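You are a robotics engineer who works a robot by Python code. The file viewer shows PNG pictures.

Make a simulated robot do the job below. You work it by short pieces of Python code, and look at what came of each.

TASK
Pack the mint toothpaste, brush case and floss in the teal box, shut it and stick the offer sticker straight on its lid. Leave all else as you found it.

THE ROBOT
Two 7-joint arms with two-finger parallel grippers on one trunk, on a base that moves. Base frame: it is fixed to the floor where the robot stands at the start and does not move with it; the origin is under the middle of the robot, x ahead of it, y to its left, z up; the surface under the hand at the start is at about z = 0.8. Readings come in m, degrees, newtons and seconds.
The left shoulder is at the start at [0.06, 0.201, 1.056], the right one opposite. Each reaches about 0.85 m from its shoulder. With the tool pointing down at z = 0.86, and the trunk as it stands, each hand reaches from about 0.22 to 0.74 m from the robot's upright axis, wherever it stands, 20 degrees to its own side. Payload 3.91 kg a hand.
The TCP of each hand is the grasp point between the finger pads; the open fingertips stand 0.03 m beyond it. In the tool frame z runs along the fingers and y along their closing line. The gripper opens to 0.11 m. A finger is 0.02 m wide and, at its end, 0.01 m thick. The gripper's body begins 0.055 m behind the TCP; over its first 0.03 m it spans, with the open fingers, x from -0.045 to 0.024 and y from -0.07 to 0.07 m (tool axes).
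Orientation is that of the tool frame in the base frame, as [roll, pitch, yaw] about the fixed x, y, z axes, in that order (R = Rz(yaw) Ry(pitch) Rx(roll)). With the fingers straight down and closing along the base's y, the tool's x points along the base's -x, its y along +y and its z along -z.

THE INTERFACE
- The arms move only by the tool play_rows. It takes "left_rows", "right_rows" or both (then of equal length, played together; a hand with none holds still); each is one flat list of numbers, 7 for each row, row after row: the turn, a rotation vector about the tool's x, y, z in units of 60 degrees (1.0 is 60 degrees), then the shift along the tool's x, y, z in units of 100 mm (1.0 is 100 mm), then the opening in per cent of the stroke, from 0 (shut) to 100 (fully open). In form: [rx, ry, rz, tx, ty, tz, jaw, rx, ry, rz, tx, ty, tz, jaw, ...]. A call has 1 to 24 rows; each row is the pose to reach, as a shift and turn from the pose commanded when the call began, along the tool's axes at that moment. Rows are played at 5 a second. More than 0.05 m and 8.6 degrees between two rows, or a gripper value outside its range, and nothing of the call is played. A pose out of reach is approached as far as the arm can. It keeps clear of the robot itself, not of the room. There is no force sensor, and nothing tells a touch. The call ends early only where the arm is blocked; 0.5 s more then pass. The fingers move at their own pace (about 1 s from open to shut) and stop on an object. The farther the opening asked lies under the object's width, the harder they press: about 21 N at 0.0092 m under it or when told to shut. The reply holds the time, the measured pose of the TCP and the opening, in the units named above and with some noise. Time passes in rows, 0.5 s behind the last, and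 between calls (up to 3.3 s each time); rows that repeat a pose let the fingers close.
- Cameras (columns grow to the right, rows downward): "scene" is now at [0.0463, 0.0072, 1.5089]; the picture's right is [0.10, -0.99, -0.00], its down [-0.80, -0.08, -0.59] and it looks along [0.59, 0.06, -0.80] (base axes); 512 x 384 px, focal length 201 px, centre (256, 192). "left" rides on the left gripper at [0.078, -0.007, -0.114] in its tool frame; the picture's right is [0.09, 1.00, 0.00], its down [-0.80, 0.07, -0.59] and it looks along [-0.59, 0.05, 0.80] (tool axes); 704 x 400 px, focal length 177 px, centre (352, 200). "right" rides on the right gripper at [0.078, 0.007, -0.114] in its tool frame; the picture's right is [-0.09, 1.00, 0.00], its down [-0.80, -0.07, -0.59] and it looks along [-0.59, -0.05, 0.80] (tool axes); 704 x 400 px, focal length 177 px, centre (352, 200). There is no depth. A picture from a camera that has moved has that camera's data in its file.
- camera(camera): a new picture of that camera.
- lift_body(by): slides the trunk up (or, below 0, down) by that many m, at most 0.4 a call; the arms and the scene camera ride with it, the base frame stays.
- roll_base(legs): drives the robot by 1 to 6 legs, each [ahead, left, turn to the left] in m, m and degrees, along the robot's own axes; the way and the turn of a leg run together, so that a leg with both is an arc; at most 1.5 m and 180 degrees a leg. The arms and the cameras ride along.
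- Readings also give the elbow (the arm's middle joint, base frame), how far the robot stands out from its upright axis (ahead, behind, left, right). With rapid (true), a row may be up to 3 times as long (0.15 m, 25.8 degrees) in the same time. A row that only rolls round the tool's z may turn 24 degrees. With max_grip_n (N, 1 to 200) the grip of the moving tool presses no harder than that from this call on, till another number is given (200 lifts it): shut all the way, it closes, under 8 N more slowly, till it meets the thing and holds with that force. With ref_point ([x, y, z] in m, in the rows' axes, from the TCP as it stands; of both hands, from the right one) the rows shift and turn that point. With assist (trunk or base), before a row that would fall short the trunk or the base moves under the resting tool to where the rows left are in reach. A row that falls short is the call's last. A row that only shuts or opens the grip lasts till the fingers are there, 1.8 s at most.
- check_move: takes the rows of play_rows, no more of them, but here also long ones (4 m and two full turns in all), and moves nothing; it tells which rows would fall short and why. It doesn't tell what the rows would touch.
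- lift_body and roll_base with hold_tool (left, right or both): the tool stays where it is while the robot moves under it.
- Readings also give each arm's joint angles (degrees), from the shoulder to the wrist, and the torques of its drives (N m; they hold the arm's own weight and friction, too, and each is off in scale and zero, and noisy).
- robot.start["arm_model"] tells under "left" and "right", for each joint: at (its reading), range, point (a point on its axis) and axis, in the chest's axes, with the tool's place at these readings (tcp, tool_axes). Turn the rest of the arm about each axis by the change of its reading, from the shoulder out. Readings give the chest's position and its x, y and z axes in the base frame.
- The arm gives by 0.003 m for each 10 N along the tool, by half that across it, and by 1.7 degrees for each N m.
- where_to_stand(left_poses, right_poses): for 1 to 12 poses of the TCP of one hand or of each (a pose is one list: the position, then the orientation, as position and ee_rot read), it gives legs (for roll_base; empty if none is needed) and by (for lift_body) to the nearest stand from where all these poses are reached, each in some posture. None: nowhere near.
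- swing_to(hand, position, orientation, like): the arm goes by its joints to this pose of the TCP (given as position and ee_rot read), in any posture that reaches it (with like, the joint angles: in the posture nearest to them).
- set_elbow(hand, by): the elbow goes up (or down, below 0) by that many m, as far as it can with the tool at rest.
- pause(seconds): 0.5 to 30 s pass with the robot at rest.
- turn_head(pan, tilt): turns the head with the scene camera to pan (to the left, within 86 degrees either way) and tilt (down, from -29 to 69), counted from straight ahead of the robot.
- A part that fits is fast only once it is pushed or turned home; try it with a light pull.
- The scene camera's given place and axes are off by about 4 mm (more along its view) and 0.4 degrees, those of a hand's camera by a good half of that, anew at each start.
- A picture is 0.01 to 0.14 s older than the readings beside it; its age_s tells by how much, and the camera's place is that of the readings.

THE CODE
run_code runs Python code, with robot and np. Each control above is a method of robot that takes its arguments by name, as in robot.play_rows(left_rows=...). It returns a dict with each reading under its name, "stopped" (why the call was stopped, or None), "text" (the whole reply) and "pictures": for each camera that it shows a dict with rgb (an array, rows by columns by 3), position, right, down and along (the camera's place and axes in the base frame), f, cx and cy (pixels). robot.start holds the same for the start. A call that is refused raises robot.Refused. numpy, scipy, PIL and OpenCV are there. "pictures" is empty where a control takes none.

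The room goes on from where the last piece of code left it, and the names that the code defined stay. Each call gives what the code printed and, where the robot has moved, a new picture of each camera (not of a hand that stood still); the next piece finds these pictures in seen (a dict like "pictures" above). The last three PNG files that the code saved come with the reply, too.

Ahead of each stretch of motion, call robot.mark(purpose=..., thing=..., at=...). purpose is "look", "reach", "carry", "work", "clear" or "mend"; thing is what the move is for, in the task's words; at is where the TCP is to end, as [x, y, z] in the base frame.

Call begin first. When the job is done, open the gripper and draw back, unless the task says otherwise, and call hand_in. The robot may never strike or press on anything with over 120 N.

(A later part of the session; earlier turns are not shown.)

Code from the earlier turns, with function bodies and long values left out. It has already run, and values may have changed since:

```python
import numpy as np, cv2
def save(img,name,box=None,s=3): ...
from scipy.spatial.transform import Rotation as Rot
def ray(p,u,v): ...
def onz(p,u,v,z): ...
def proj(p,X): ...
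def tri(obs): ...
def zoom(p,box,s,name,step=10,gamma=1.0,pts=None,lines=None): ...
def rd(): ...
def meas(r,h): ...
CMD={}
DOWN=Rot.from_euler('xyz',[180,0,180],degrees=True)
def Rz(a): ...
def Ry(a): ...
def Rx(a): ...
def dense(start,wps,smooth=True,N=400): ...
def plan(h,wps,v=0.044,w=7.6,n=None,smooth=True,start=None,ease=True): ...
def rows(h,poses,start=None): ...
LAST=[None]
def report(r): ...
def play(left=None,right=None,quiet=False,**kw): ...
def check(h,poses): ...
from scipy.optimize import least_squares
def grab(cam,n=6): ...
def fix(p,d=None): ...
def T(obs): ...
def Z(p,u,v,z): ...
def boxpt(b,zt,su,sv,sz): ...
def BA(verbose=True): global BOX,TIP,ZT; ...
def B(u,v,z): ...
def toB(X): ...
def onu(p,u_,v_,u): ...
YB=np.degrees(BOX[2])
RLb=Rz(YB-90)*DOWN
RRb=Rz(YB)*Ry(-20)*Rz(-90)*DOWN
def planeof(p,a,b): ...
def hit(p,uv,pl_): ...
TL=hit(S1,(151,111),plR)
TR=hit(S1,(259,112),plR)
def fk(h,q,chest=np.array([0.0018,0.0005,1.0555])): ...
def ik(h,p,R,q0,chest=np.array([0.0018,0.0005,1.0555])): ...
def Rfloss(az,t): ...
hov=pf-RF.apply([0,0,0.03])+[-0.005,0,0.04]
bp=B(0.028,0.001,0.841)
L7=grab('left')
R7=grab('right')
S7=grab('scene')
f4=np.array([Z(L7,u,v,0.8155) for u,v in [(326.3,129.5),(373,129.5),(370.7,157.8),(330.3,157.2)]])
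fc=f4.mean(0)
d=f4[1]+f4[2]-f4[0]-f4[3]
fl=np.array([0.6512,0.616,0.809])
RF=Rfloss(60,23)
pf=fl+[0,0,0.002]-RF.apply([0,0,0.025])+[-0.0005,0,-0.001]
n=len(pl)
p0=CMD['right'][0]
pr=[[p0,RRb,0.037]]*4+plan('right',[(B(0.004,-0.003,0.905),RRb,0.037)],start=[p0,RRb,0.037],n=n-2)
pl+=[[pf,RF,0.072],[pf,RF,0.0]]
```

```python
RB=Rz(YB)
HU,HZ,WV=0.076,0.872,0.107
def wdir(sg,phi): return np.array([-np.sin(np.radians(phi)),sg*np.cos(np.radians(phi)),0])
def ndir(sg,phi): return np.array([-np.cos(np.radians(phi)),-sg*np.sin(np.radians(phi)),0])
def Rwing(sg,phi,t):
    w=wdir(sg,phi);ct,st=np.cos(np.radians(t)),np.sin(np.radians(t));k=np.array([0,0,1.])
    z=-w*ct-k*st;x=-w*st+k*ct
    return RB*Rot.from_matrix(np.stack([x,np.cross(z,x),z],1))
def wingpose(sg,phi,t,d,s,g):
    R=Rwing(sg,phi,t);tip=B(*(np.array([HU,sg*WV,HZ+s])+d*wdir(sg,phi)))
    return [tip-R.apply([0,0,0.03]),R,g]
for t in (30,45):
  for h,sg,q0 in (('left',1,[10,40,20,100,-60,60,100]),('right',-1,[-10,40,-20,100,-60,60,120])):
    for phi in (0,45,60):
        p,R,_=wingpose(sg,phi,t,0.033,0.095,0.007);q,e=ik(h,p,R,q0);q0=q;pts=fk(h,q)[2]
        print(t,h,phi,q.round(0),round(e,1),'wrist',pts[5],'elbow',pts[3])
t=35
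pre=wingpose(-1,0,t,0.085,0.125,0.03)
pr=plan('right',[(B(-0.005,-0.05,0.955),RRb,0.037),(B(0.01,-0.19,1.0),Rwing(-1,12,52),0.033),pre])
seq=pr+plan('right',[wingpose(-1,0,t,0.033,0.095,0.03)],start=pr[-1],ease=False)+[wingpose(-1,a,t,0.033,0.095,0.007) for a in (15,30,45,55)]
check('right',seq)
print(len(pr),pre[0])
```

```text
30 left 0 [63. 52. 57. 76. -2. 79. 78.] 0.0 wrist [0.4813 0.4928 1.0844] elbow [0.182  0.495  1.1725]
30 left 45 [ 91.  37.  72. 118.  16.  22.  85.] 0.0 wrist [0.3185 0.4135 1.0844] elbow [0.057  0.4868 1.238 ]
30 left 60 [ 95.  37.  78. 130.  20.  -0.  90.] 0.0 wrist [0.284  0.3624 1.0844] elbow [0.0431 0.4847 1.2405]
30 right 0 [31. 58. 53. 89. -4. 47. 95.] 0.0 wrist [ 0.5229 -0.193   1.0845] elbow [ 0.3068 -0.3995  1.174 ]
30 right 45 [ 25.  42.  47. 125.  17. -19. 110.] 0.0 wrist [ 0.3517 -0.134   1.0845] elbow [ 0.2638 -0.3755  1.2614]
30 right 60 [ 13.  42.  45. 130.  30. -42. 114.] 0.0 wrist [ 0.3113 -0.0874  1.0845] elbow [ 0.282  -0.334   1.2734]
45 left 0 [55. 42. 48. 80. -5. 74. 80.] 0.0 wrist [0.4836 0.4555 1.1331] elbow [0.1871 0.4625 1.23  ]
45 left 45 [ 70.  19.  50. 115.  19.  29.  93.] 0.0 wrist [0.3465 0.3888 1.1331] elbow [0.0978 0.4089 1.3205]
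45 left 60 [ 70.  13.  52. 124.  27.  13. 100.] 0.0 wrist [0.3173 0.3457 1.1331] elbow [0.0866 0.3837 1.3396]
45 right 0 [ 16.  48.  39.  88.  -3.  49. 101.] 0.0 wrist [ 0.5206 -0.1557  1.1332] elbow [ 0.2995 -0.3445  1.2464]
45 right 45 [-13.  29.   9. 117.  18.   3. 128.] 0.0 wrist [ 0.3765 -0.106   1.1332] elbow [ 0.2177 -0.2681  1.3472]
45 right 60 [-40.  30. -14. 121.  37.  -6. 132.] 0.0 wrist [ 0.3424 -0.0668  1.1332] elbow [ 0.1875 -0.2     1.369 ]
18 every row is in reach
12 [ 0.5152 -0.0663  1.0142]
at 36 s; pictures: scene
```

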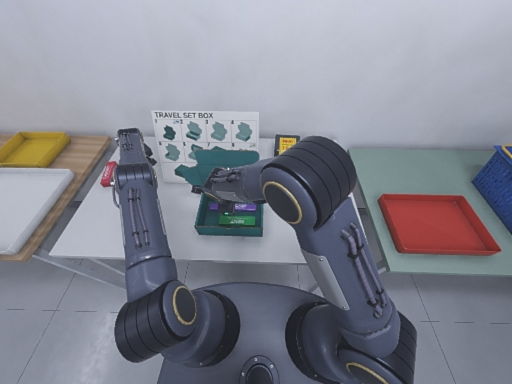

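```python
def gboxes(g):
    o={}
    for s,n in ((1,'+'),(-1,'-')):
        o['tip'+n]=([0,s*(g/2+0.005),0.0175],[0.01,0.005,0.0125])
        o['fin'+n]=([0,s*(g/2+0.009),-0.025],[0.01,0.009,0.03])
    o['body']=([-0.0105,0,-0.09],[0.0345,0.066,0.035])
    o['wrist']=([0,0,-0.1875],[0.045,0.045,0.0625])
    o['cam']=([0.085,0,-0.122],[0.022,0.022,0.022])
    return o
def quad(a,b,c,d,st=0.004):
    a,b,c,d=map(np.array,(a,b,c,d))
    n=int(max(np.linalg.norm(b-a),np.linalg.norm(c-d))/st)+2;m=int(max(np.linalg.norm(d-a),np.linalg.norm(c-b))/st)+2
    i,j=np.meshgrid(np.linspace(0,1,n),np.linspace(0,1,m));i=i.reshape(-1,1);j=j.reshape(-1,1)
    return (a*(1-i)+b*i)*(1-j)+(d*(1-i)+c*i)*j
LL,FL=0.150,0.065
WOUT=[(0.004,0),(0.012,0.016),(0.030,0.037),(0.072,0.060),(0.124,0.060),(0.145,0)]
def lidframe(th):
    c,s=np.cos(np.radians(th)),np.sin(np.radians(th))
    return np.array([-c,0,s]),np.array([-s,0,-c])   # along the lid, inner normal
def lidpt(th,s,v,n=0):
    a,m=lidframe(th);return B(*(np.array([HU,v,HZ])+a*s+m*n))
def wingpt(th,sg,phi,s,d): return lidpt(th,s,sg*(WV+d*np.cos(np.radians(phi))),d*np.sin(np.radians(phi)))
def flappt(th,psi,f,v): return lidpt(th,LL+f*np.cos(np.radians(psi)),v,f*np.sin(np.radians(psi)))
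def world(th=90,pL=0,pR=0,psi=0):
    o={}
    o['lid']=quad(lidpt(th,0,-WV),lidpt(th,0,WV),lidpt(th,LL,WV),lidpt(th,LL,-WV))
    o['flap']=quad(flappt(th,psi,0,-.1),flappt(th,psi,0,.1),flappt(th,psi,FL,.1),flappt(th,psi,FL,-.1))
    for sg,ph,n in ((1,pL,'wingL'),(-1,pR,'wingR')):
        o[n]=np.vstack([quad(wingpt(th,sg,ph,a[0],0),wingpt(th,sg,ph,*a),wingpt(th,sg,ph,*b),wingpt(th,sg,ph,b[0],0)) for a,b in zip(WOUT[:-1],WOUT[1:])])
    c=[(-.076,-.115),(-.076,.115),(.076,.115),(.076,-.115),(-.076,-.115)]
    o['walls']=np.vstack([quad(B(*a,.8),B(*b,.8),B(*b,HZ),B(*a,HZ)) for a,b in zip(c[:-1],c[1:])])
    o['sheet']=quad([0.57,0.483,0.8],[0.60,0.063,0.8],TR,TL,0.008)
    return o
def clear(poses,W,skip=(),show=True):
    out={}
    for i,(p,R,g) in enumerate(poses):
        for wn,X in W.items():
            Y=R.inv().apply(X-p)
            for gn,(c,hs) in gboxes(g).items():
                if gn[:3] in skip: continue
                d=np.linalg.norm(np.maximum(np.abs(Y-c)-hs,0),axis=1).min()
                if d<out.get(wn,(9,))[0]: out[wn]=(round(float(d),4),gn,i)
    if show: print(out)
    return out
W0=world()
pr=plan('right',[(B(-0.008,-0.05,0.955),RRb,0.037),(B(-0.003,-0.19,1.0),Rwing(-1,12,52),0.033),pre])
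clear(pr,W0)
RFb=Rfloss(90+YB,23)
off=RF.inv().apply(fl-meas(LAST[0],'left')[0]);print('floss in tool',off)
fp=B(-0.023,0.0685,0.812)-RFb.apply(off)+[0.001,0.001,-0.0005]
p0=CMD['left'][0]
pl=plan('left',[(p0+[-0.015,-0.008,0.05],RF,0),((0.44,0.49,0.94),Rfloss(68,23),0),((0.385,0.33,0.945),Rfloss(85,23),0),(fp+[0,0.003,0.078],RFb,0)],v=0.04)
pl=pl[:-1]+plan('left',[(fp,RFb,0)],start=pl[-2],v=0.02)
clear([[p,R,0.051] for p,R,g in pl],W0)
print(len(pl),len(pr),fp)
```

```text
{'lid': (0.0333, 'body', 0), 'flap': (0.0361, 'body', 3), 'wingL': (0.0918, 'cam', 0), 'wingR': (0.0184, 'tip+', 9), 'walls': (0.0506, 'tip+', 0), 'sheet': (0.1654, 'tip+', 0)}
floss in tool [0.0004 0.     0.0261]
{'lid': (0.0319, 'body', 21), 'flap': (0.0338, 'body', 17), 'wingL': (0.0368, 'body', 15), 'wingR': (0.0649, 'wrist', 21), 'walls': (0.005, 'body', 21), 'sheet': (0.0257, 'body', 0)}
22 12 [0.4007 0.2035 0.8357]
at 36 s; pictures: none, as the robot has not moved
```

```python
RFb=Rfloss(90+YB,21)
fp=B(-0.023,0.0685,0.8125)-RFb.apply(off)+[0.001,0.001,-0.0005]
pl=plan('left',[(p0+[-0.015,-0.008,0.05],RF,0),((0.44,0.49,0.94),Rfloss(68,23),0),((0.385,0.33,0.945),Rfloss(85,22),0),(fp+[0,0.003,0.078],RFb,0)],v=0.04)
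pl=pl[:-1]+plan('left',[(fp,RFb,0)],start=pl[-2],v=0.02)
robot.mark(purpose='carry',thing='floss',at=fp.tolist())
r=play(pl,pr)
L9=grab('left');R9=grab('right');S9=grab('scene')
```

```text
left [0.3992 0.2025 0.8365] err mm [-1.5 -1.8 -0. ] deg [ 0.  -0.  -0.2] open 0.0511 q [-52.6, 64.2, -56.8, 114.9, 18.3, 31.5, 89.7] tau [-2.72, -9.96, -3.24, -2.01, -0.26, 0.01, -0.02]
right [ 0.5147 -0.0653  1.0143] err mm [-0.5  1.   0.1] deg [0.2 0.  0. ] open 0.0305 q [16.4, 40.6, 24.1, 87.3, 23.2, 58.4, 76.7] tau [-5.39, -15.17, 4.42, -4.59, 0.83, 0.21, 0.02]
t 42.0 stopped None chest [0.0009, -0.0011, 1.0567]
at 42 s; pictures: scene, right, left
```

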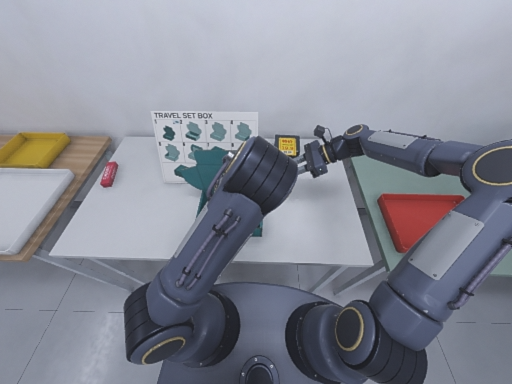

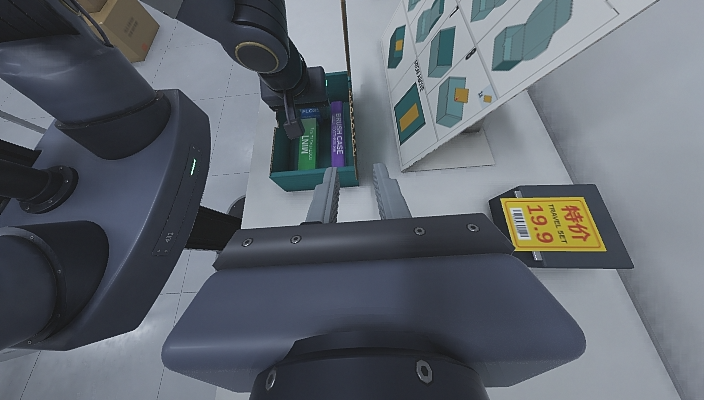

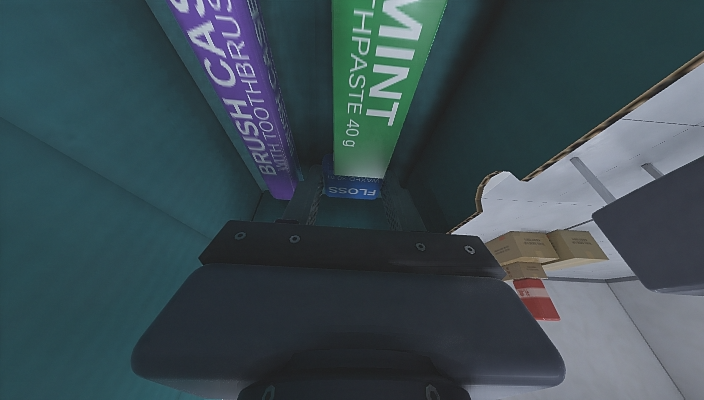

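```python
preL=wingpose(1,0,t,0.085,0.125,0.03)
p0=CMD['left'][0]
st=[p0,RFb,0.059]
pl=[st]+plan('left',[(p0+[0,-0.004,0.04],Rfloss(90+YB,18),0.059),(B(-0.02,0.09,0.945),Rfloss(90+YB,0),0.05),(B(-0.003,0.20,1.0),Rwing(1,12,52),0.035),preL],start=st)
clear(pl,W0);check('left',pl)
robot.mark(purpose='reach',thing='teal box, left wing of the lid',at=preL[0].tolist())
r=play(pl)
L10=grab('left');R10=grab('right');S10=grab('scene')
def outline(th=90,pL=0,pR=0,psi=0):
    Ls=[[lidpt(th,0,-WV),lidpt(th,0,WV),lidpt(th,LL,WV),lidpt(th,LL,-WV),lidpt(th,0,-WV)],[flappt(th,psi,0,-.1),flappt(th,psi,FL,-.1),flappt(th,psi,FL,.1),flappt(th,psi,0,.1)]]
    for sg,ph in ((1,pL),(-1,pR)): Ls.append([wingpt(th,sg,ph,*a) for a in WOUT])
    Ls.append([boxpt(BOX,ZT,a,b,1) for a,b in ((1,1),(-1,1),(-1,-1),(1,-1))])
    return Ls
def seg(Ls,n=12):
    return [[a+(b-a)*k/n for a,b in zip(L[:-1],L[1:]) for k in range(n+1)] for L in Ls]
def over(p,box,s,name,Ls,gamma=0.7,step=20):
    q=fix(p);out=[]
    for L in seg(Ls):
        L=[X for X in L if (X-q['position'])@q['along']>0.01]
        if len(L)>1: out.append(L)
    zoom(q,box,s,name,step=step,gamma=gamma,lines=out)
over(L10,(240,0,470,230),4,'a.png',outline());over(R10,(240,0,470,230),4,'b.png',outline());over(S10,(150,130,310,250),6,'c.png',outline())
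```

```text
{'lid': (0.0282, 'body', 5), 'flap': (0.0282, 'body', 5), 'wingL': (0.0208, 'tip-', 12), 'wingR': (0.0706, 'wrist', 0), 'walls': (0.0064, 'fin+', 1), 'sheet': (0.1226, 'body', 13)}
14 every row is in reach
left [0.4895 0.3641 1.0149] err mm [ 0.5 -2.   0.7] deg [ 0.1  0.1 -0.1] open 0.0304 q [12.3, 42.1, -40.2, 68.7, 50.5, 103.2, 42.8] tau [-4.83, -15.08, -0.71, -4.97, 0.46, 0.74, 0.03]
right [ 0.5149 -0.0639  1.0149] err mm [-0.3  2.4  0.7] deg [0.2 0.1 0.1] open 0.0305 q [16.4, 40.5, 24.2, 87.4, 23.2, 58.3, 76.7] tau [-5.54, -15.41, 4.28, -4.34, 0.82, 0.2, 0.01]
t 47.2 stopped None chest [0.0023, -0.0, 1.0554]
at 47 s; pictures: scene, left, a.png, b.png, c.png
```

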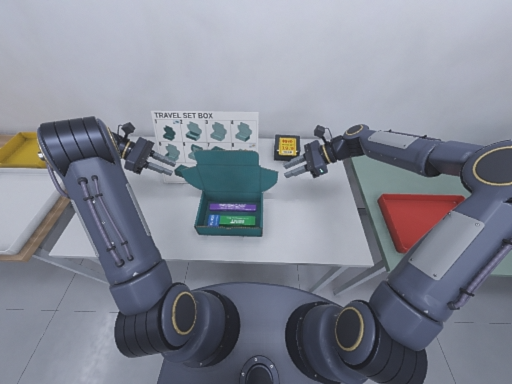

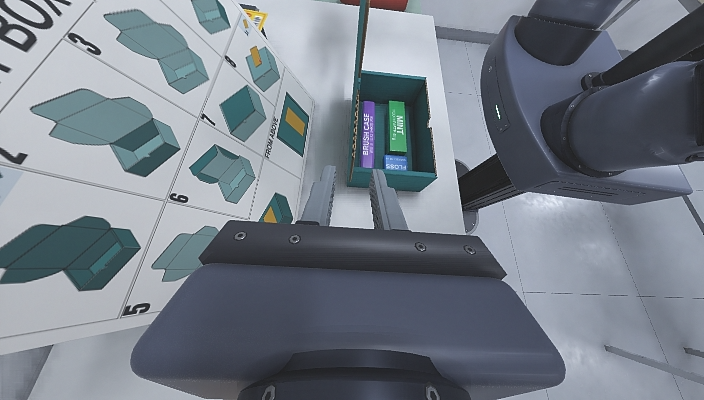

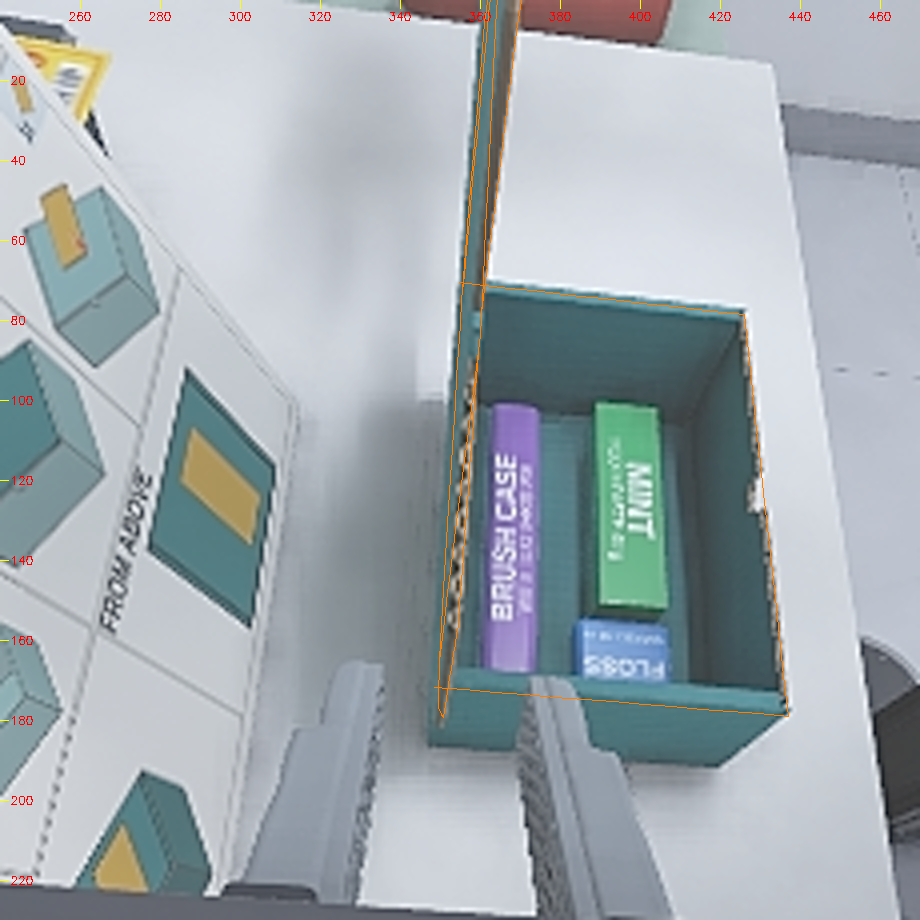

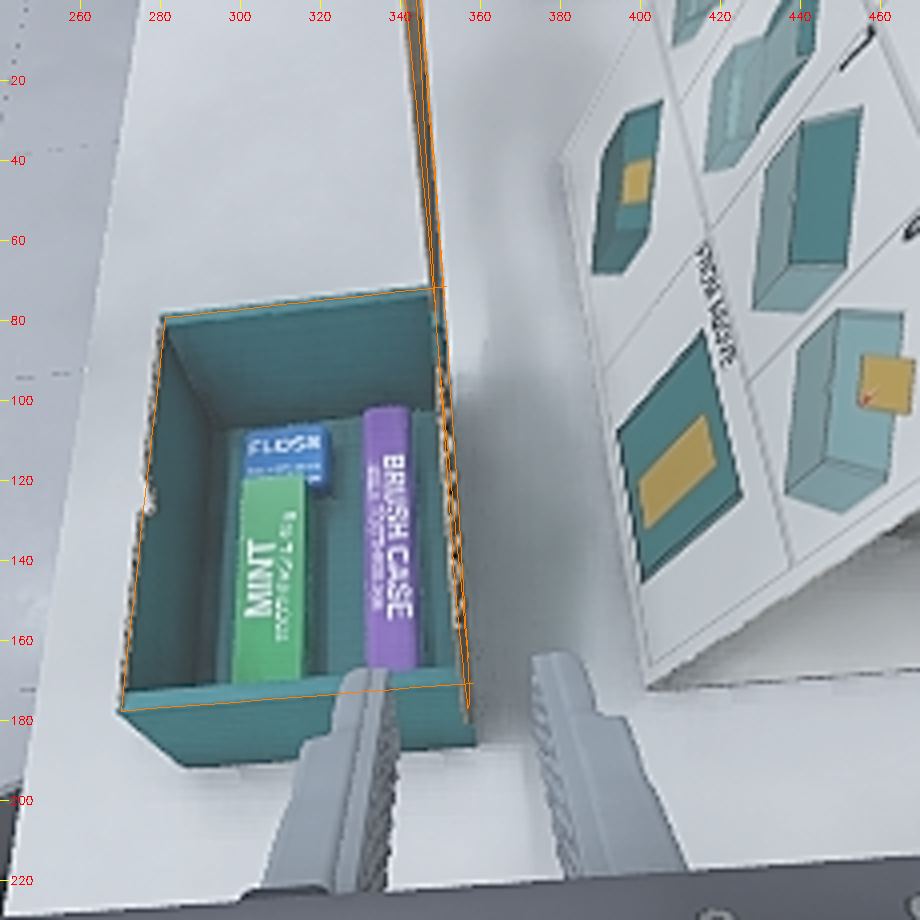

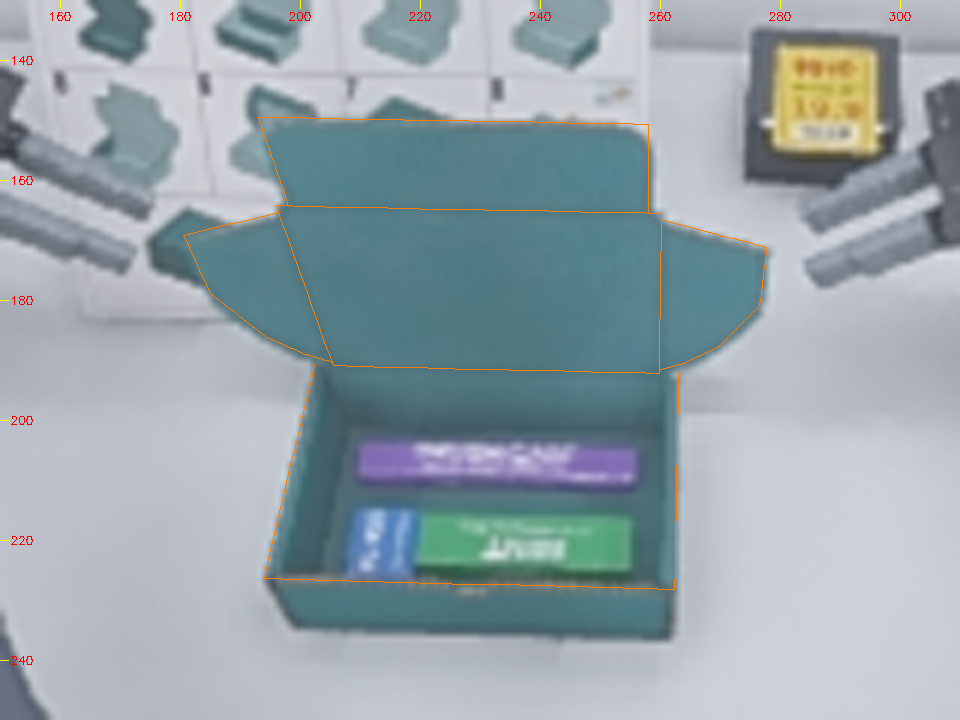

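```python
G=0.0065
def wing1(h,sg):
    ps=plan(h,[wingpose(sg,0,t,0.033,0.095,0.012)],n=4)
    ps+=[wingpose(sg,0,t,0.033,0.095,G)]
    ps+=[wingpose(sg,a,t,0.033,0.095,G) for a in (4,11,18,25,32,39,46,52,55)]
    off_=np.array([0,0.0015 if sg>0 else -0.0015,0])
    return [[p+off_,R,g] for p,R,g in ps]
pl=wing1('left',1);pr=wing1('right',-1)
check('left',pl);check('right',pr)
robot.mark(purpose='work',thing='teal box, both wings of the lid',at=pl[-1][0].tolist())
r=play(pl,pr)
L11=grab('left');R11=grab('right');S11=grab('scene')
O=outline(90,52,52)
over(L11,(200,0,500,230),4,'a.png',O);over(R11,(200,0,500,230),4,'b.png',O);over(S11,(150,130,310,250),6,'c.png',O)
```

```text
14 every row is in reach
14 every row is in reach
left [0.4457 0.2877 0.9838] err mm [-0.8 -0.6 -0.4] deg [ 0.  -0.  -0.1] open 0.007 q [-9.1, 16.2, -46.1, 125.1, 85.2, 44.9, 40.3] tau [-3.29, -6.52, 1.49, -3.53, 0.11, 1.22, 0.06]
right [0.4629 0.0048 0.9835] err mm [-0.6 -1.  -0.7] deg [-0.2 -0.2 -0.1] open 0.0068 q [22.6, 44.8, 56.0, 126.9, 45.8, -35.8, 90.6] tau [-5.49, -11.23, 6.26, -3.25, -0.78, 0.46, 0.08]
t 51.3 stopped None chest [0.001, -0.0003, 1.0564]
at 51 s; pictures: scene, right, left, a.png, b.png, c.png
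```

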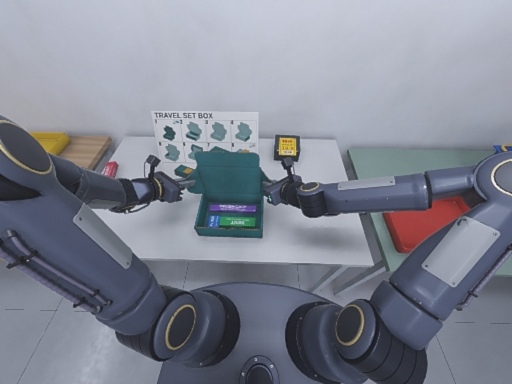

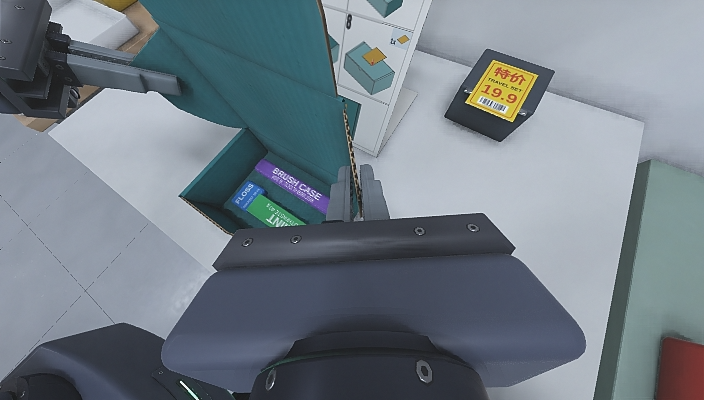

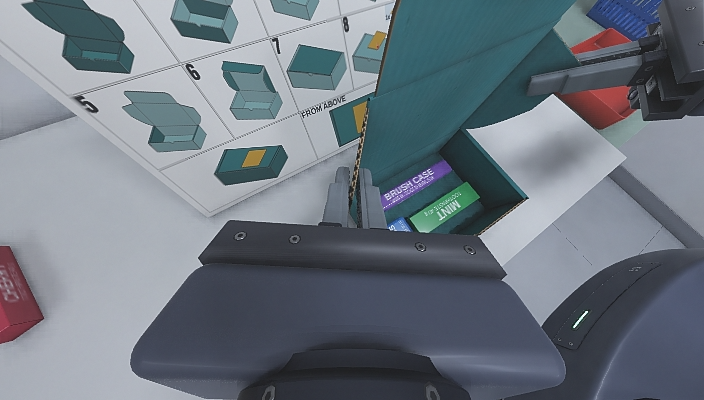

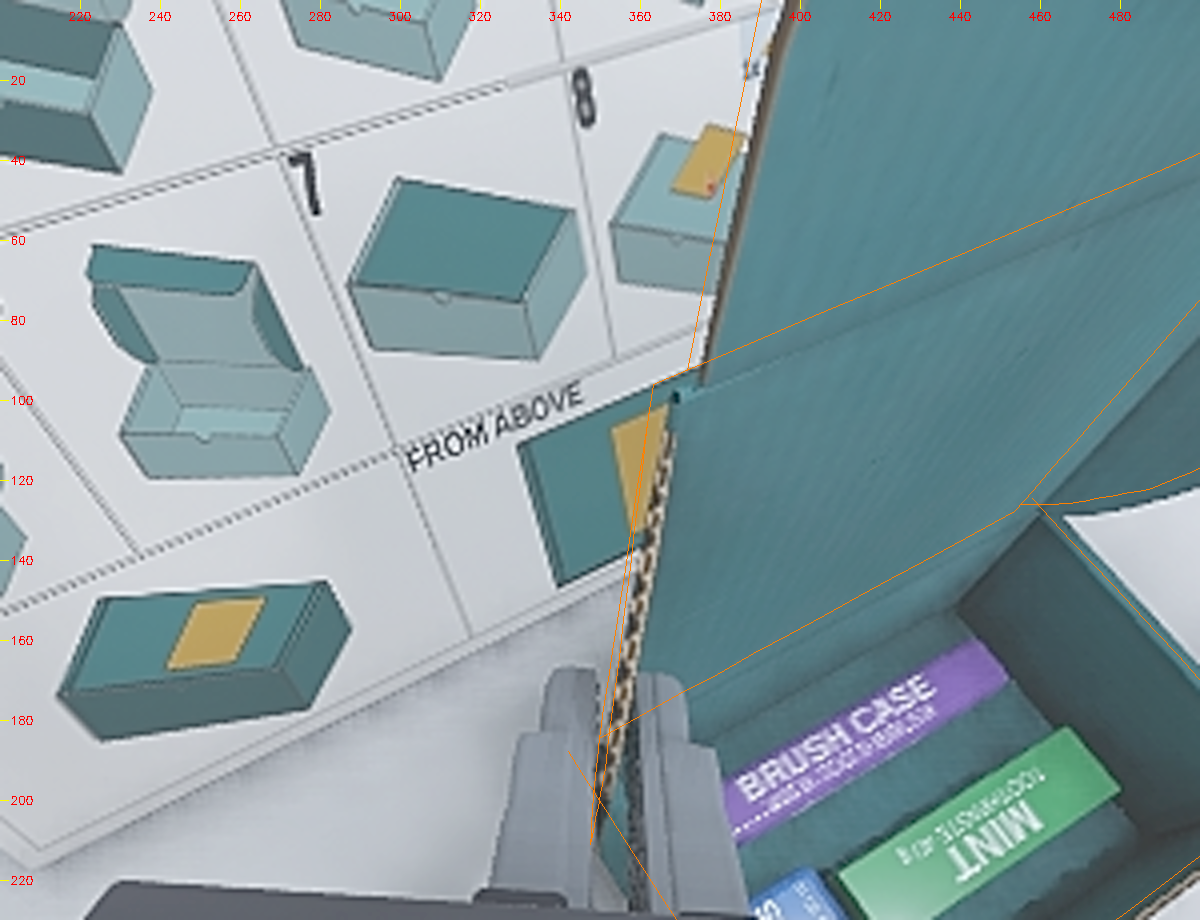

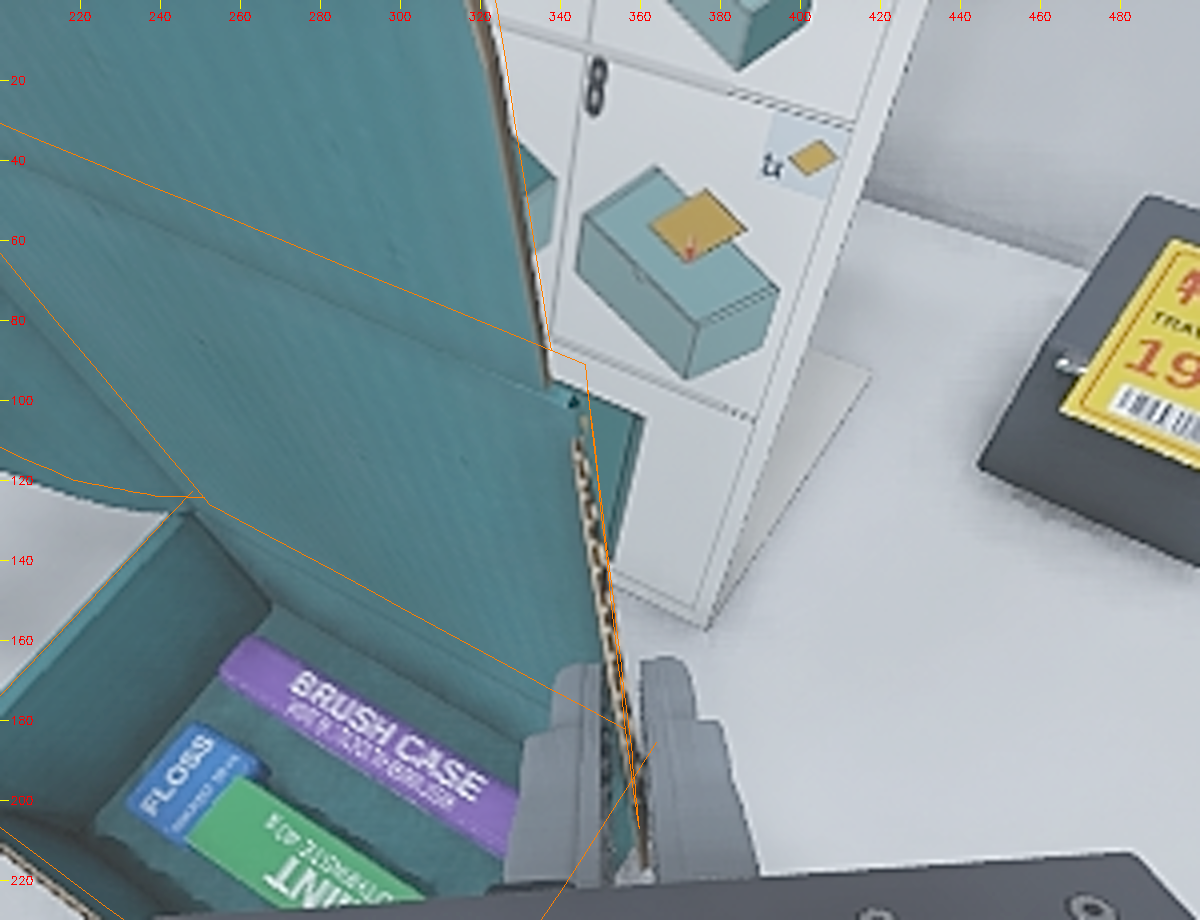

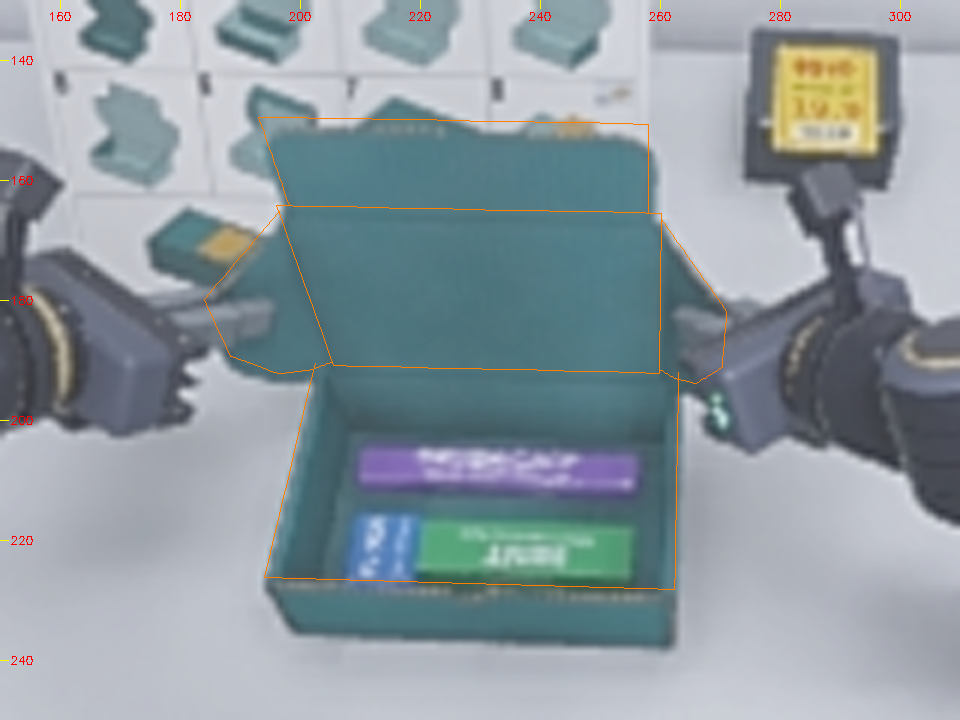

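```python
BOX0=BOX.copy()
def setbox(b):
    global YB,RB
    BOX[:3]=b[:3];YB=np.degrees(BOX[2]);RB=Rz(YB)
def fitstate(obs,x0,free,verbose=True):
    # x: cx,cy,yaw(rad),th,pL,pR,psi ; obs: (picture,function(state)->point,u,v)
    keys=['cx','cy','yaw','th','pL','pR','psi'];x0=dict(x0)
    def f(z):
        s=dict(x0);s.update(zip(free,z));setbox([s['cx'],s['cy'],np.radians(s['yaw'])])
        return np.concatenate([(proj(fix(p),fn(s))-[u,v])*np.linalg.norm(fn(s)-p['position'])/p['f']*1000/(1.5 if p['cam']=='scene' else 1) for p,fn,u,v in obs])
    sc=[0.001 if k in('cx','cy') else 0.5 for k in free]
    r_=least_squares(f,[x0[k] for k in free],x_scale=sc,loss='soft_l1');res=f(r_.x);x0.update(zip(free,r_.x))
    if verbose: print({k:round(float(v),4) for k,v in x0.items()},res.round(1).reshape(-1,2).tolist())
    return x0
ST=dict(cx=BOX[0],cy=BOX[1],yaw=YB,th=90,pL=50,pR=50,psi=0)
cor=lambda a,b,c:(lambda s:boxpt(BOX,ZT,a,b,c))
obs=[(S11,cor(-1,1,1),194.6,227.3),(S11,cor(-1,-1,1),262.8,229.3),(S11,cor(-1,-1,0),262.3,238),(S11,cor(-1,1,0),199.5,235.7),
     (L11,cor(-1,-1,1),528,198.5),(R11,cor(-1,1,1),179.5,195.5),
     (L11,lambda s:B(0.0745,-0.1105,0.803),439.5,152),(R11,lambda s:B(0.0745,0.1105,0.803),268,151.5),
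     (L11,lambda s:lidpt(s['th'],LL,0.1),376,96),(R11,lambda s:lidpt(s['th'],LL,-0.1),337,95),
     (L11,lambda s:wingpt(s['th'],1,s['pL'],0.124,0.06),348.5,211),(R11,lambda s:wingpt(s['th'],-1,s['pR'],0.124,0.06),362,217)]
ST=fitstate(obs,ST,['cx','cy','yaw','th','pL','pR'])
print(BOX-BOX0)
O=outline(ST['th'],ST['pL'],ST['pR'])
over(L11,(300,0,600,230),4,'a.png',O);over(R11,(110,0,410,230),4,'b.png',O)
```

```text
{'cx': 0.4205, 'cy': 0.1428, 'yaw': 3.0581, 'th': 89.9923, 'pL': 46.0043, 'pR': 47.7413, 'psi': 0.0} [[-1.1, 0.5], [0.1, 1.4], [0.4, 0.7], [-1.3, 0.8], [-0.5, 0.1], [1.4, 1.6], [-3.3, 0.5], [3.8, -0.5], [2.6, 0.1], [-1.1, 0.2], [0.2, -11.8], [-0.2, -15.4]]
[-0.0057 -0.0025 -0.0071  0.      0.      0.    ]
at 51 s; pictures: a.png, b.png
```

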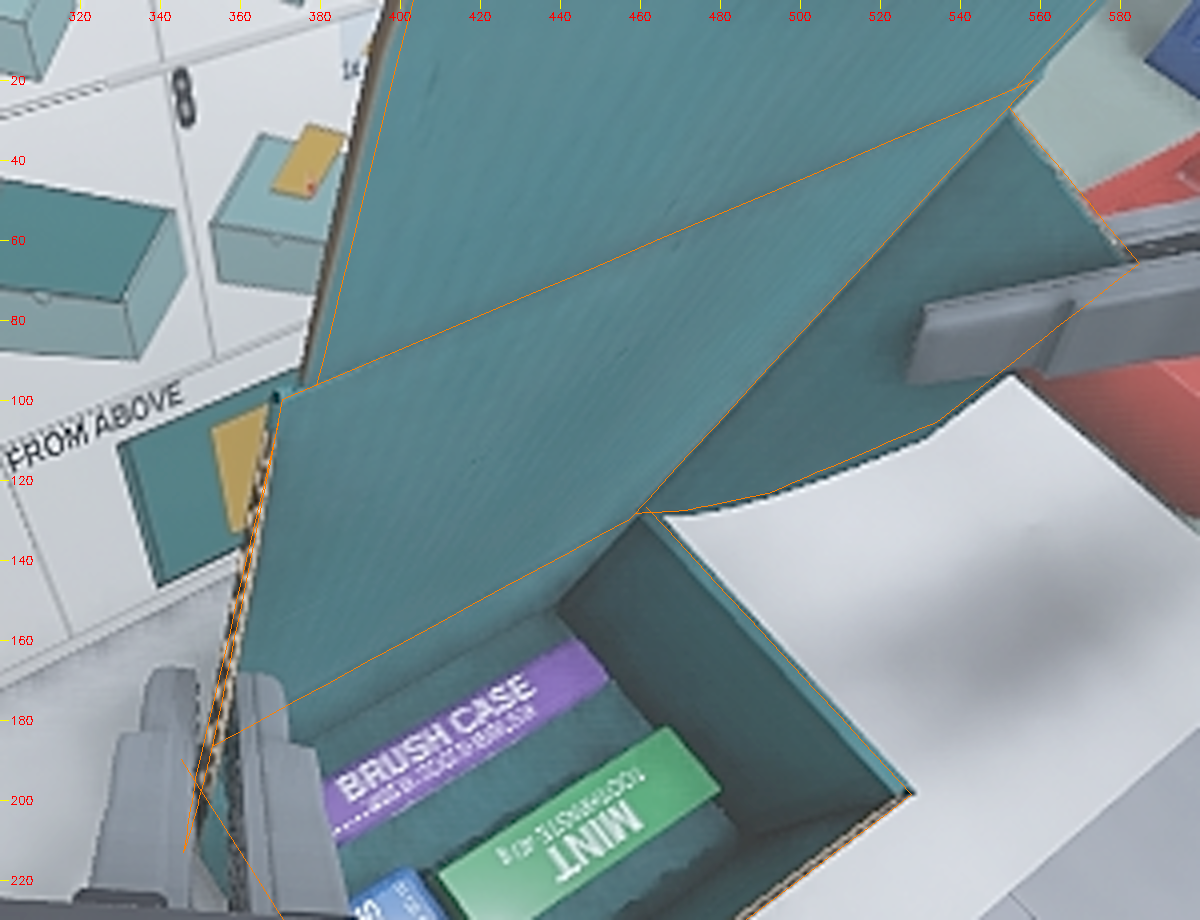

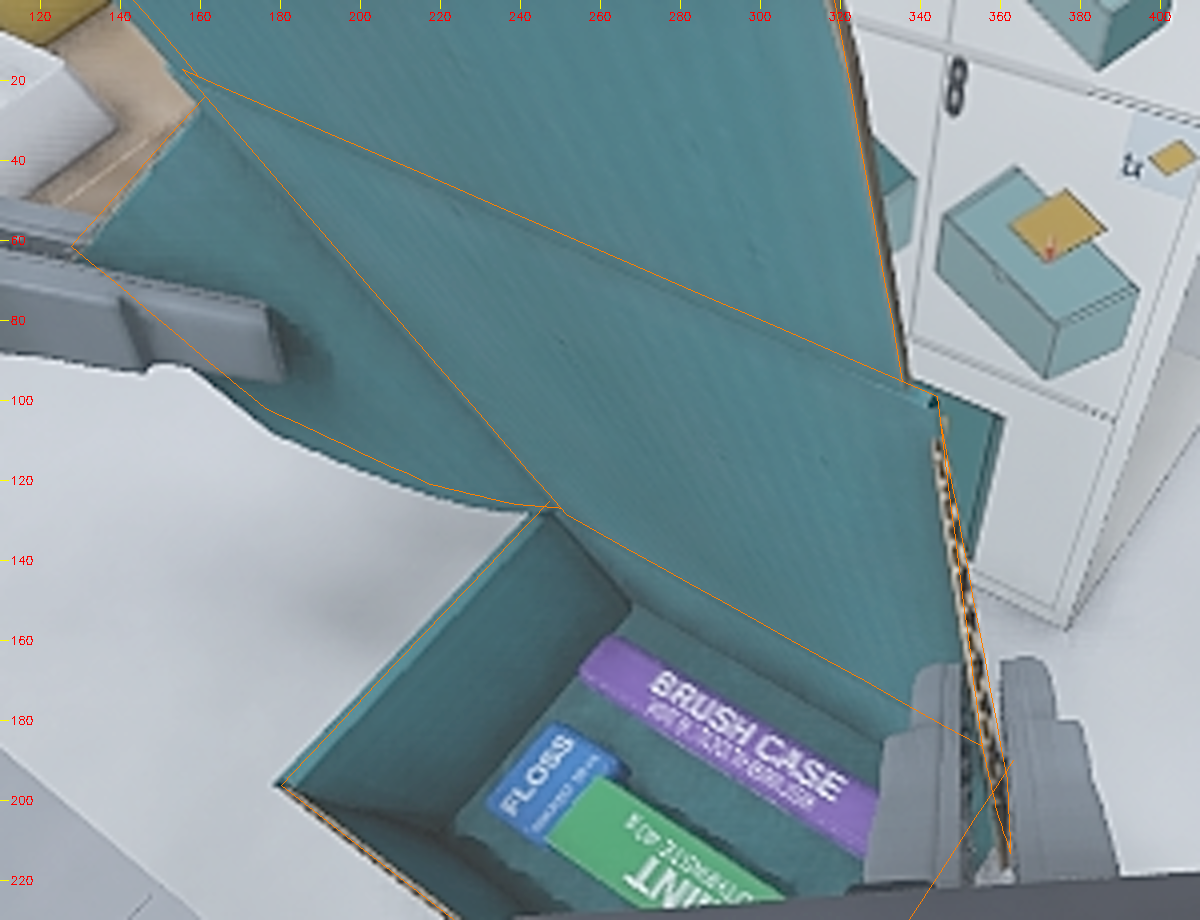

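```python
def relwing(sg,pose,a):
    tip=toB(pose[0]+pose[1].apply([0,0,0.03]))-[HU,sg*WV,HZ]
    return tip@wdir(sg,a),tip@ndir(sg,a),tip[2]
print(relwing(1,CMD['left'],55.4),relwing(-1,CMD['right'],54.6))
def forkpose(sg,a,t,r,o,s,g):
    R=Rwing(sg,a,t);tip=B(*(np.array([HU,sg*WV,HZ+s])+r*wdir(sg,a)+o*ndir(sg,a)))
    return [tip-R.apply([0,0,0.03]),R,g]
def wing2(h,sg):
    r0,o0,s0=relwing(sg,CMD[h],55)
    A=[59,66,73,80,87,93,96]
    return [forkpose(sg,a,35+10*(a-55)/41,r0+(0.033-r0)*(a-55)/41,o0+(-0.003-o0)*(a-55)/41,s0,G) for a in A]
pl=wing2('left',1);pr=wing2('right',-1)
rr=robot.check_move(left_rows=rows('left',pl),right_rows=rows('right',pr));print(rr['text'])
for h,ps in (('left',pl),('right',pr)):
    q=LAST[0][h+'_joint angles']
    for p,R,g in ps: q,e=ik(h,p,R,q)
    pts=fk(h,q)[2];print(h,q.round(0),e,'wrist',pts[5],'elbow',pts[3])
```

```text
(np.float64(0.031177840115704), np.float64(-0.006361221395906157), np.float64(0.09500000000000008)) (np.float64(0.02701991789154421), np.float64(-0.0027639869621118255), np.float64(0.09500000000000008))
every row is in reach
left [-67.  27. -77. 136. 161.  11.  24.] 0.00045277865327751876 wrist [0.2935 0.2253 1.1331] elbow [0.12   0.1735 1.3872]
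right [ -7.  53.  52. 114.  76. -79. 112.] 0.00021348068308627916 wrist [0.3031 0.0472 1.1332] elbow [ 0.3282 -0.2374  1.2586]
at 51 s; pictures: scene
```

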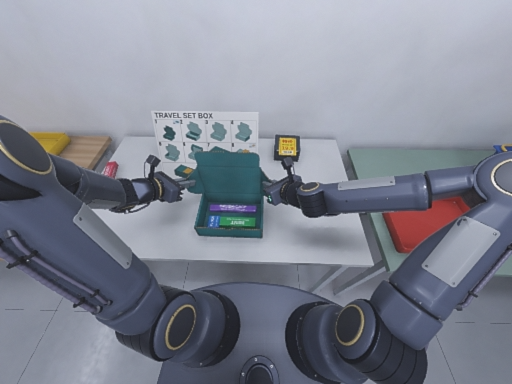

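```python
pl+=[[pl[-1][0],pl[-1][1],0.028]];pr+=[[pr[-1][0],pr[-1][1],0.028]]
robot.mark(purpose='work',thing='teal box, both wings of the lid',at=pl[-1][0].tolist())
r=play(pl,pr)
L12=grab('left');R12=grab('right');S12=grab('scene')
O=outline(90,80,80)
over(L12,(250,0,550,230),4,'a.png',O);over(R12,(160,0,460,230),4,'b.png',O);over(S12,(150,130,310,250),6,'c.png',O)
```

```text
left [0.435  0.2472 0.9886] err mm [-1.7 -0.9  0.4] deg [-0.1  0.2 -0.2] open 0.0278 q [-67.5, 25.6, -76.9, 136.0, 165.0, 10.3, 19.4] tau [-2.95, -3.06, -0.34, -4.68, -0.07, 0.93, 0.03]
right [0.4478 0.0391 0.9874] err mm [-0.  -0.7 -0.8] deg [ 0.1 -0.   0.2] open 0.0279 q [-7.9, 52.6, 51.5, 114.0, 76.0, -78.0, 112.7] tau [-4.98, -13.79, 5.05, -3.47, -0.7, -0.12, -0.01]
t 54.2 stopped None chest [0.0007, -0.0003, 1.0565]
at 54 s; pictures: scene, right, left, a.png, b.png, c.png
```

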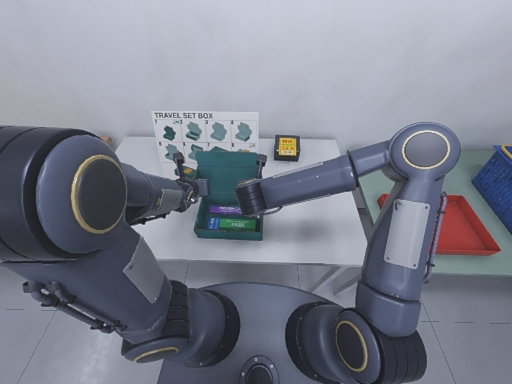

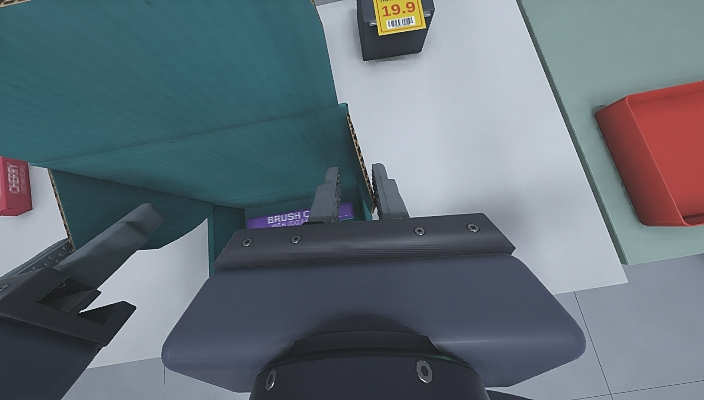

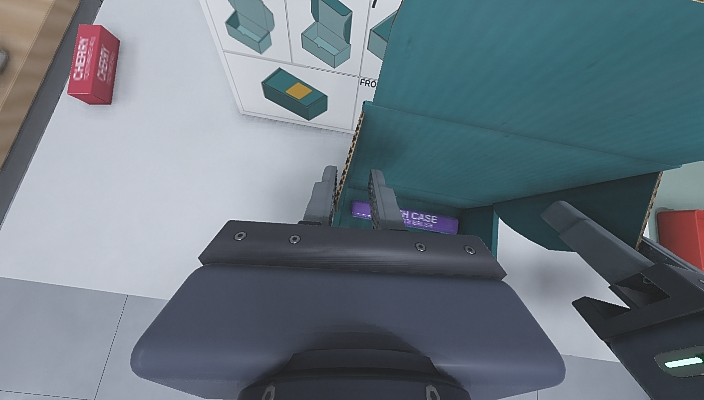

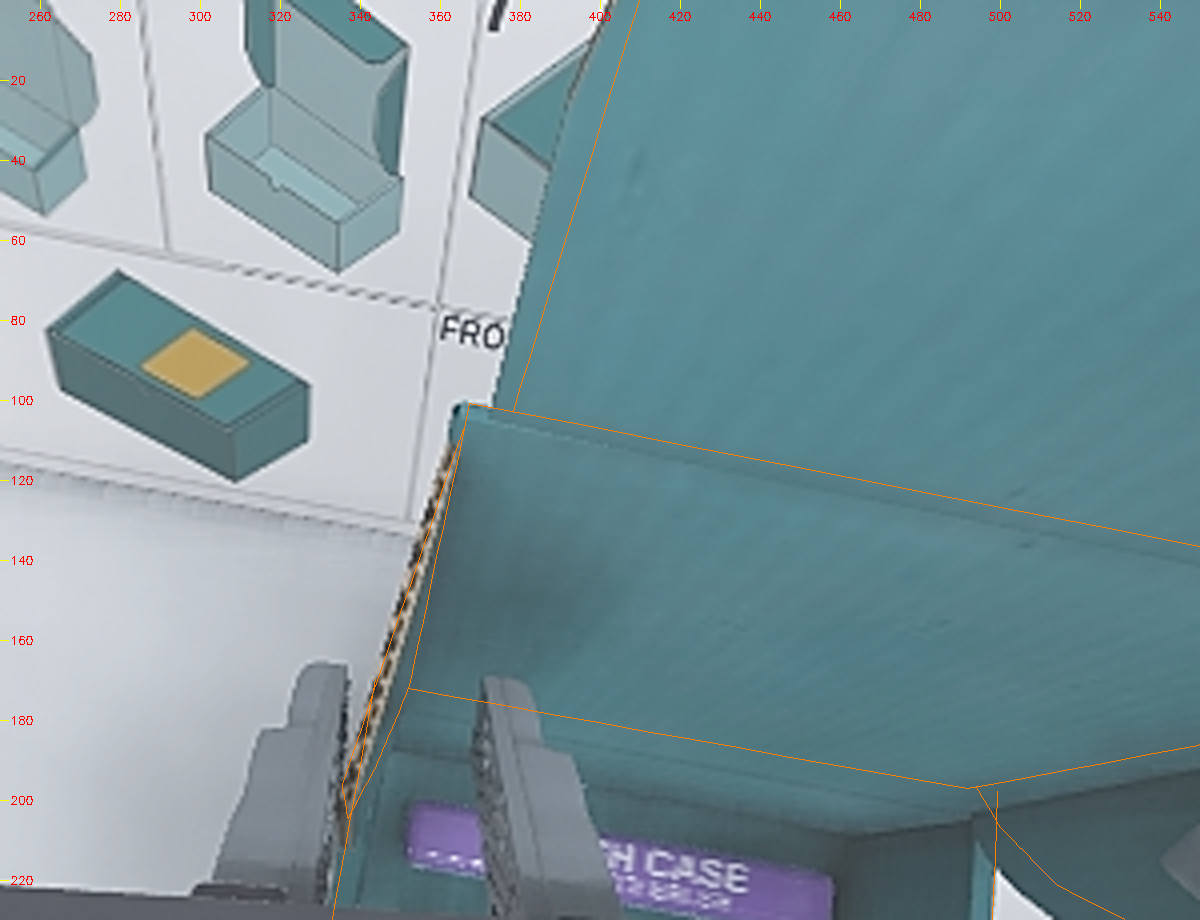

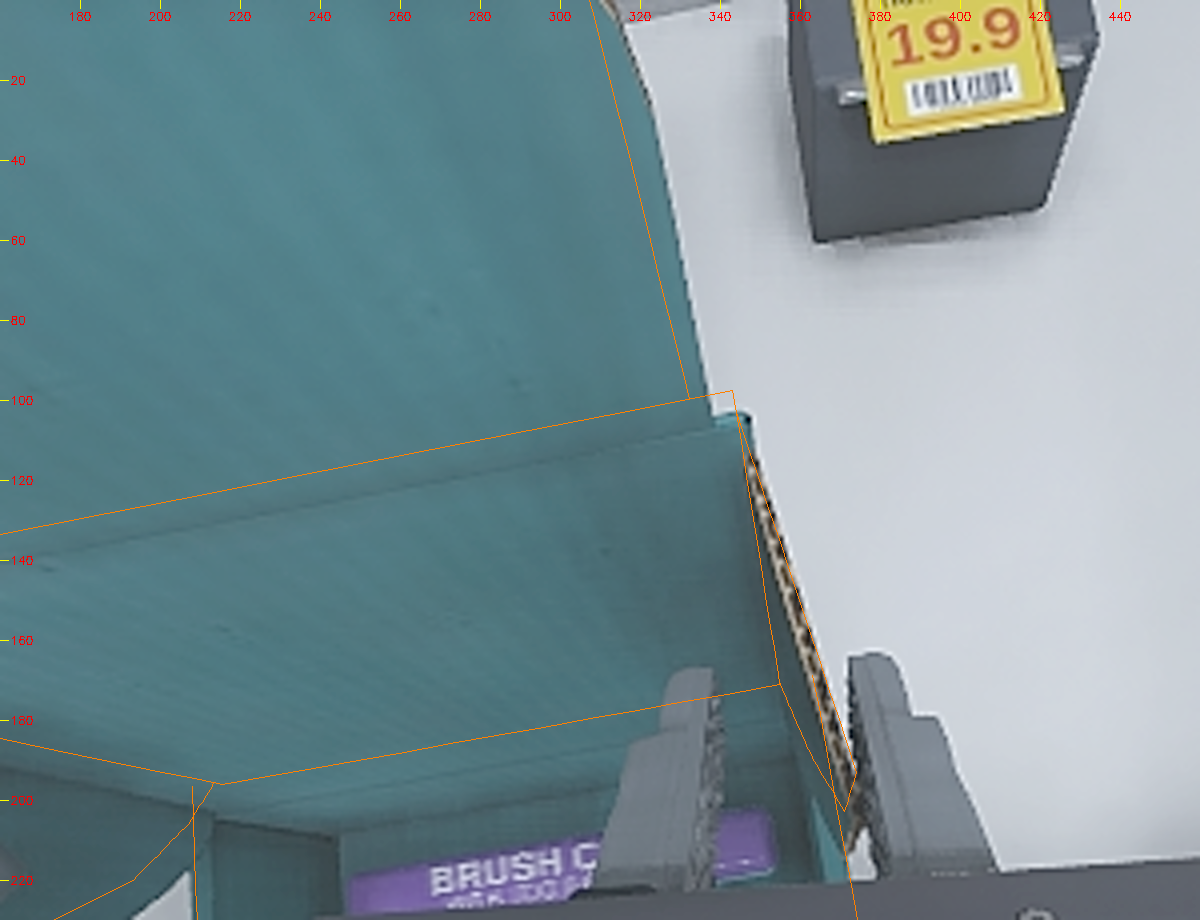

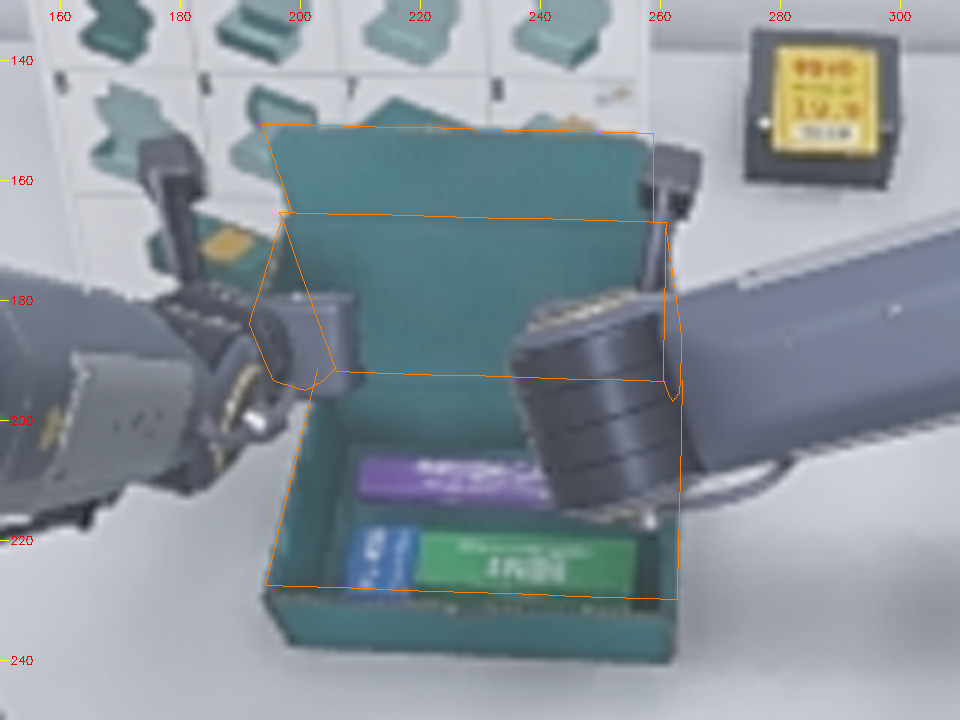

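```python
obs=[(S12,cor(-1,1,1),193.7,228.7),(S12,cor(-1,-1,1),262.7,231.7),(S12,cor(-1,-1,0),262.3,240.5),(S12,cor(-1,1,0),198,237),
     (L12,lambda s:B(0.0745,-0.1105,0.803),461.5,209),(R12,lambda s:B(0.0745,0.1105,0.803),245,209),
     (L12,lambda s:B(0.0745,-0.1105,HZ),493,203),(R12,lambda s:B(0.0745,0.1105,HZ),213,203.5),
     (L12,lambda s:lidpt(s['th'],LL,0.108),365,101.5),(R12,lambda s:lidpt(s['th'],LL,-0.108),346,103.5)]
ST=fitstate(obs,ST,['cx','cy','yaw','th'])
O=outline(ST['th'],80,80)
over(L12,(300,0,704,270),3,'a.png',O);over(R12,(0,0,404,270),3,'b.png',O)
for h,sg in (('left',1),('right',-1)):
    p,R=meas(LAST[0],h);y=R.apply([0,1,0]);so=np.sign(RB.inv().apply(y)[1])*sg
    print(h,so,toB(p+R.apply([0.01,so*0.014,0.03])),toB(p+R.apply([-0.01,so*0.014,0.03])))
```

```text
{'cx': 0.4118, 'cy': 0.143, 'yaw': 2.9659, 'th': 92.3358, 'pL': 46.0043, 'pR': 47.7413, 'psi': 0.0} [[-0.8, 2.5], [-0.4, 1.3], [-0.3, 0.1], [0.9, 2.9], [1.4, -1.0], [-2.6, -2.7], [0.4, 2.2], [0.5, -1.0], [-0.5, 1.6], [-1.1, -1.5]]
left -1.0 [0.0552 0.1196 0.9743] [0.0411 0.1182 0.9602]
right 1.0 [ 0.0573 -0.1224  0.9732] [ 0.0432 -0.1209  0.9591]
at 54 s; pictures: a.png, b.png
```

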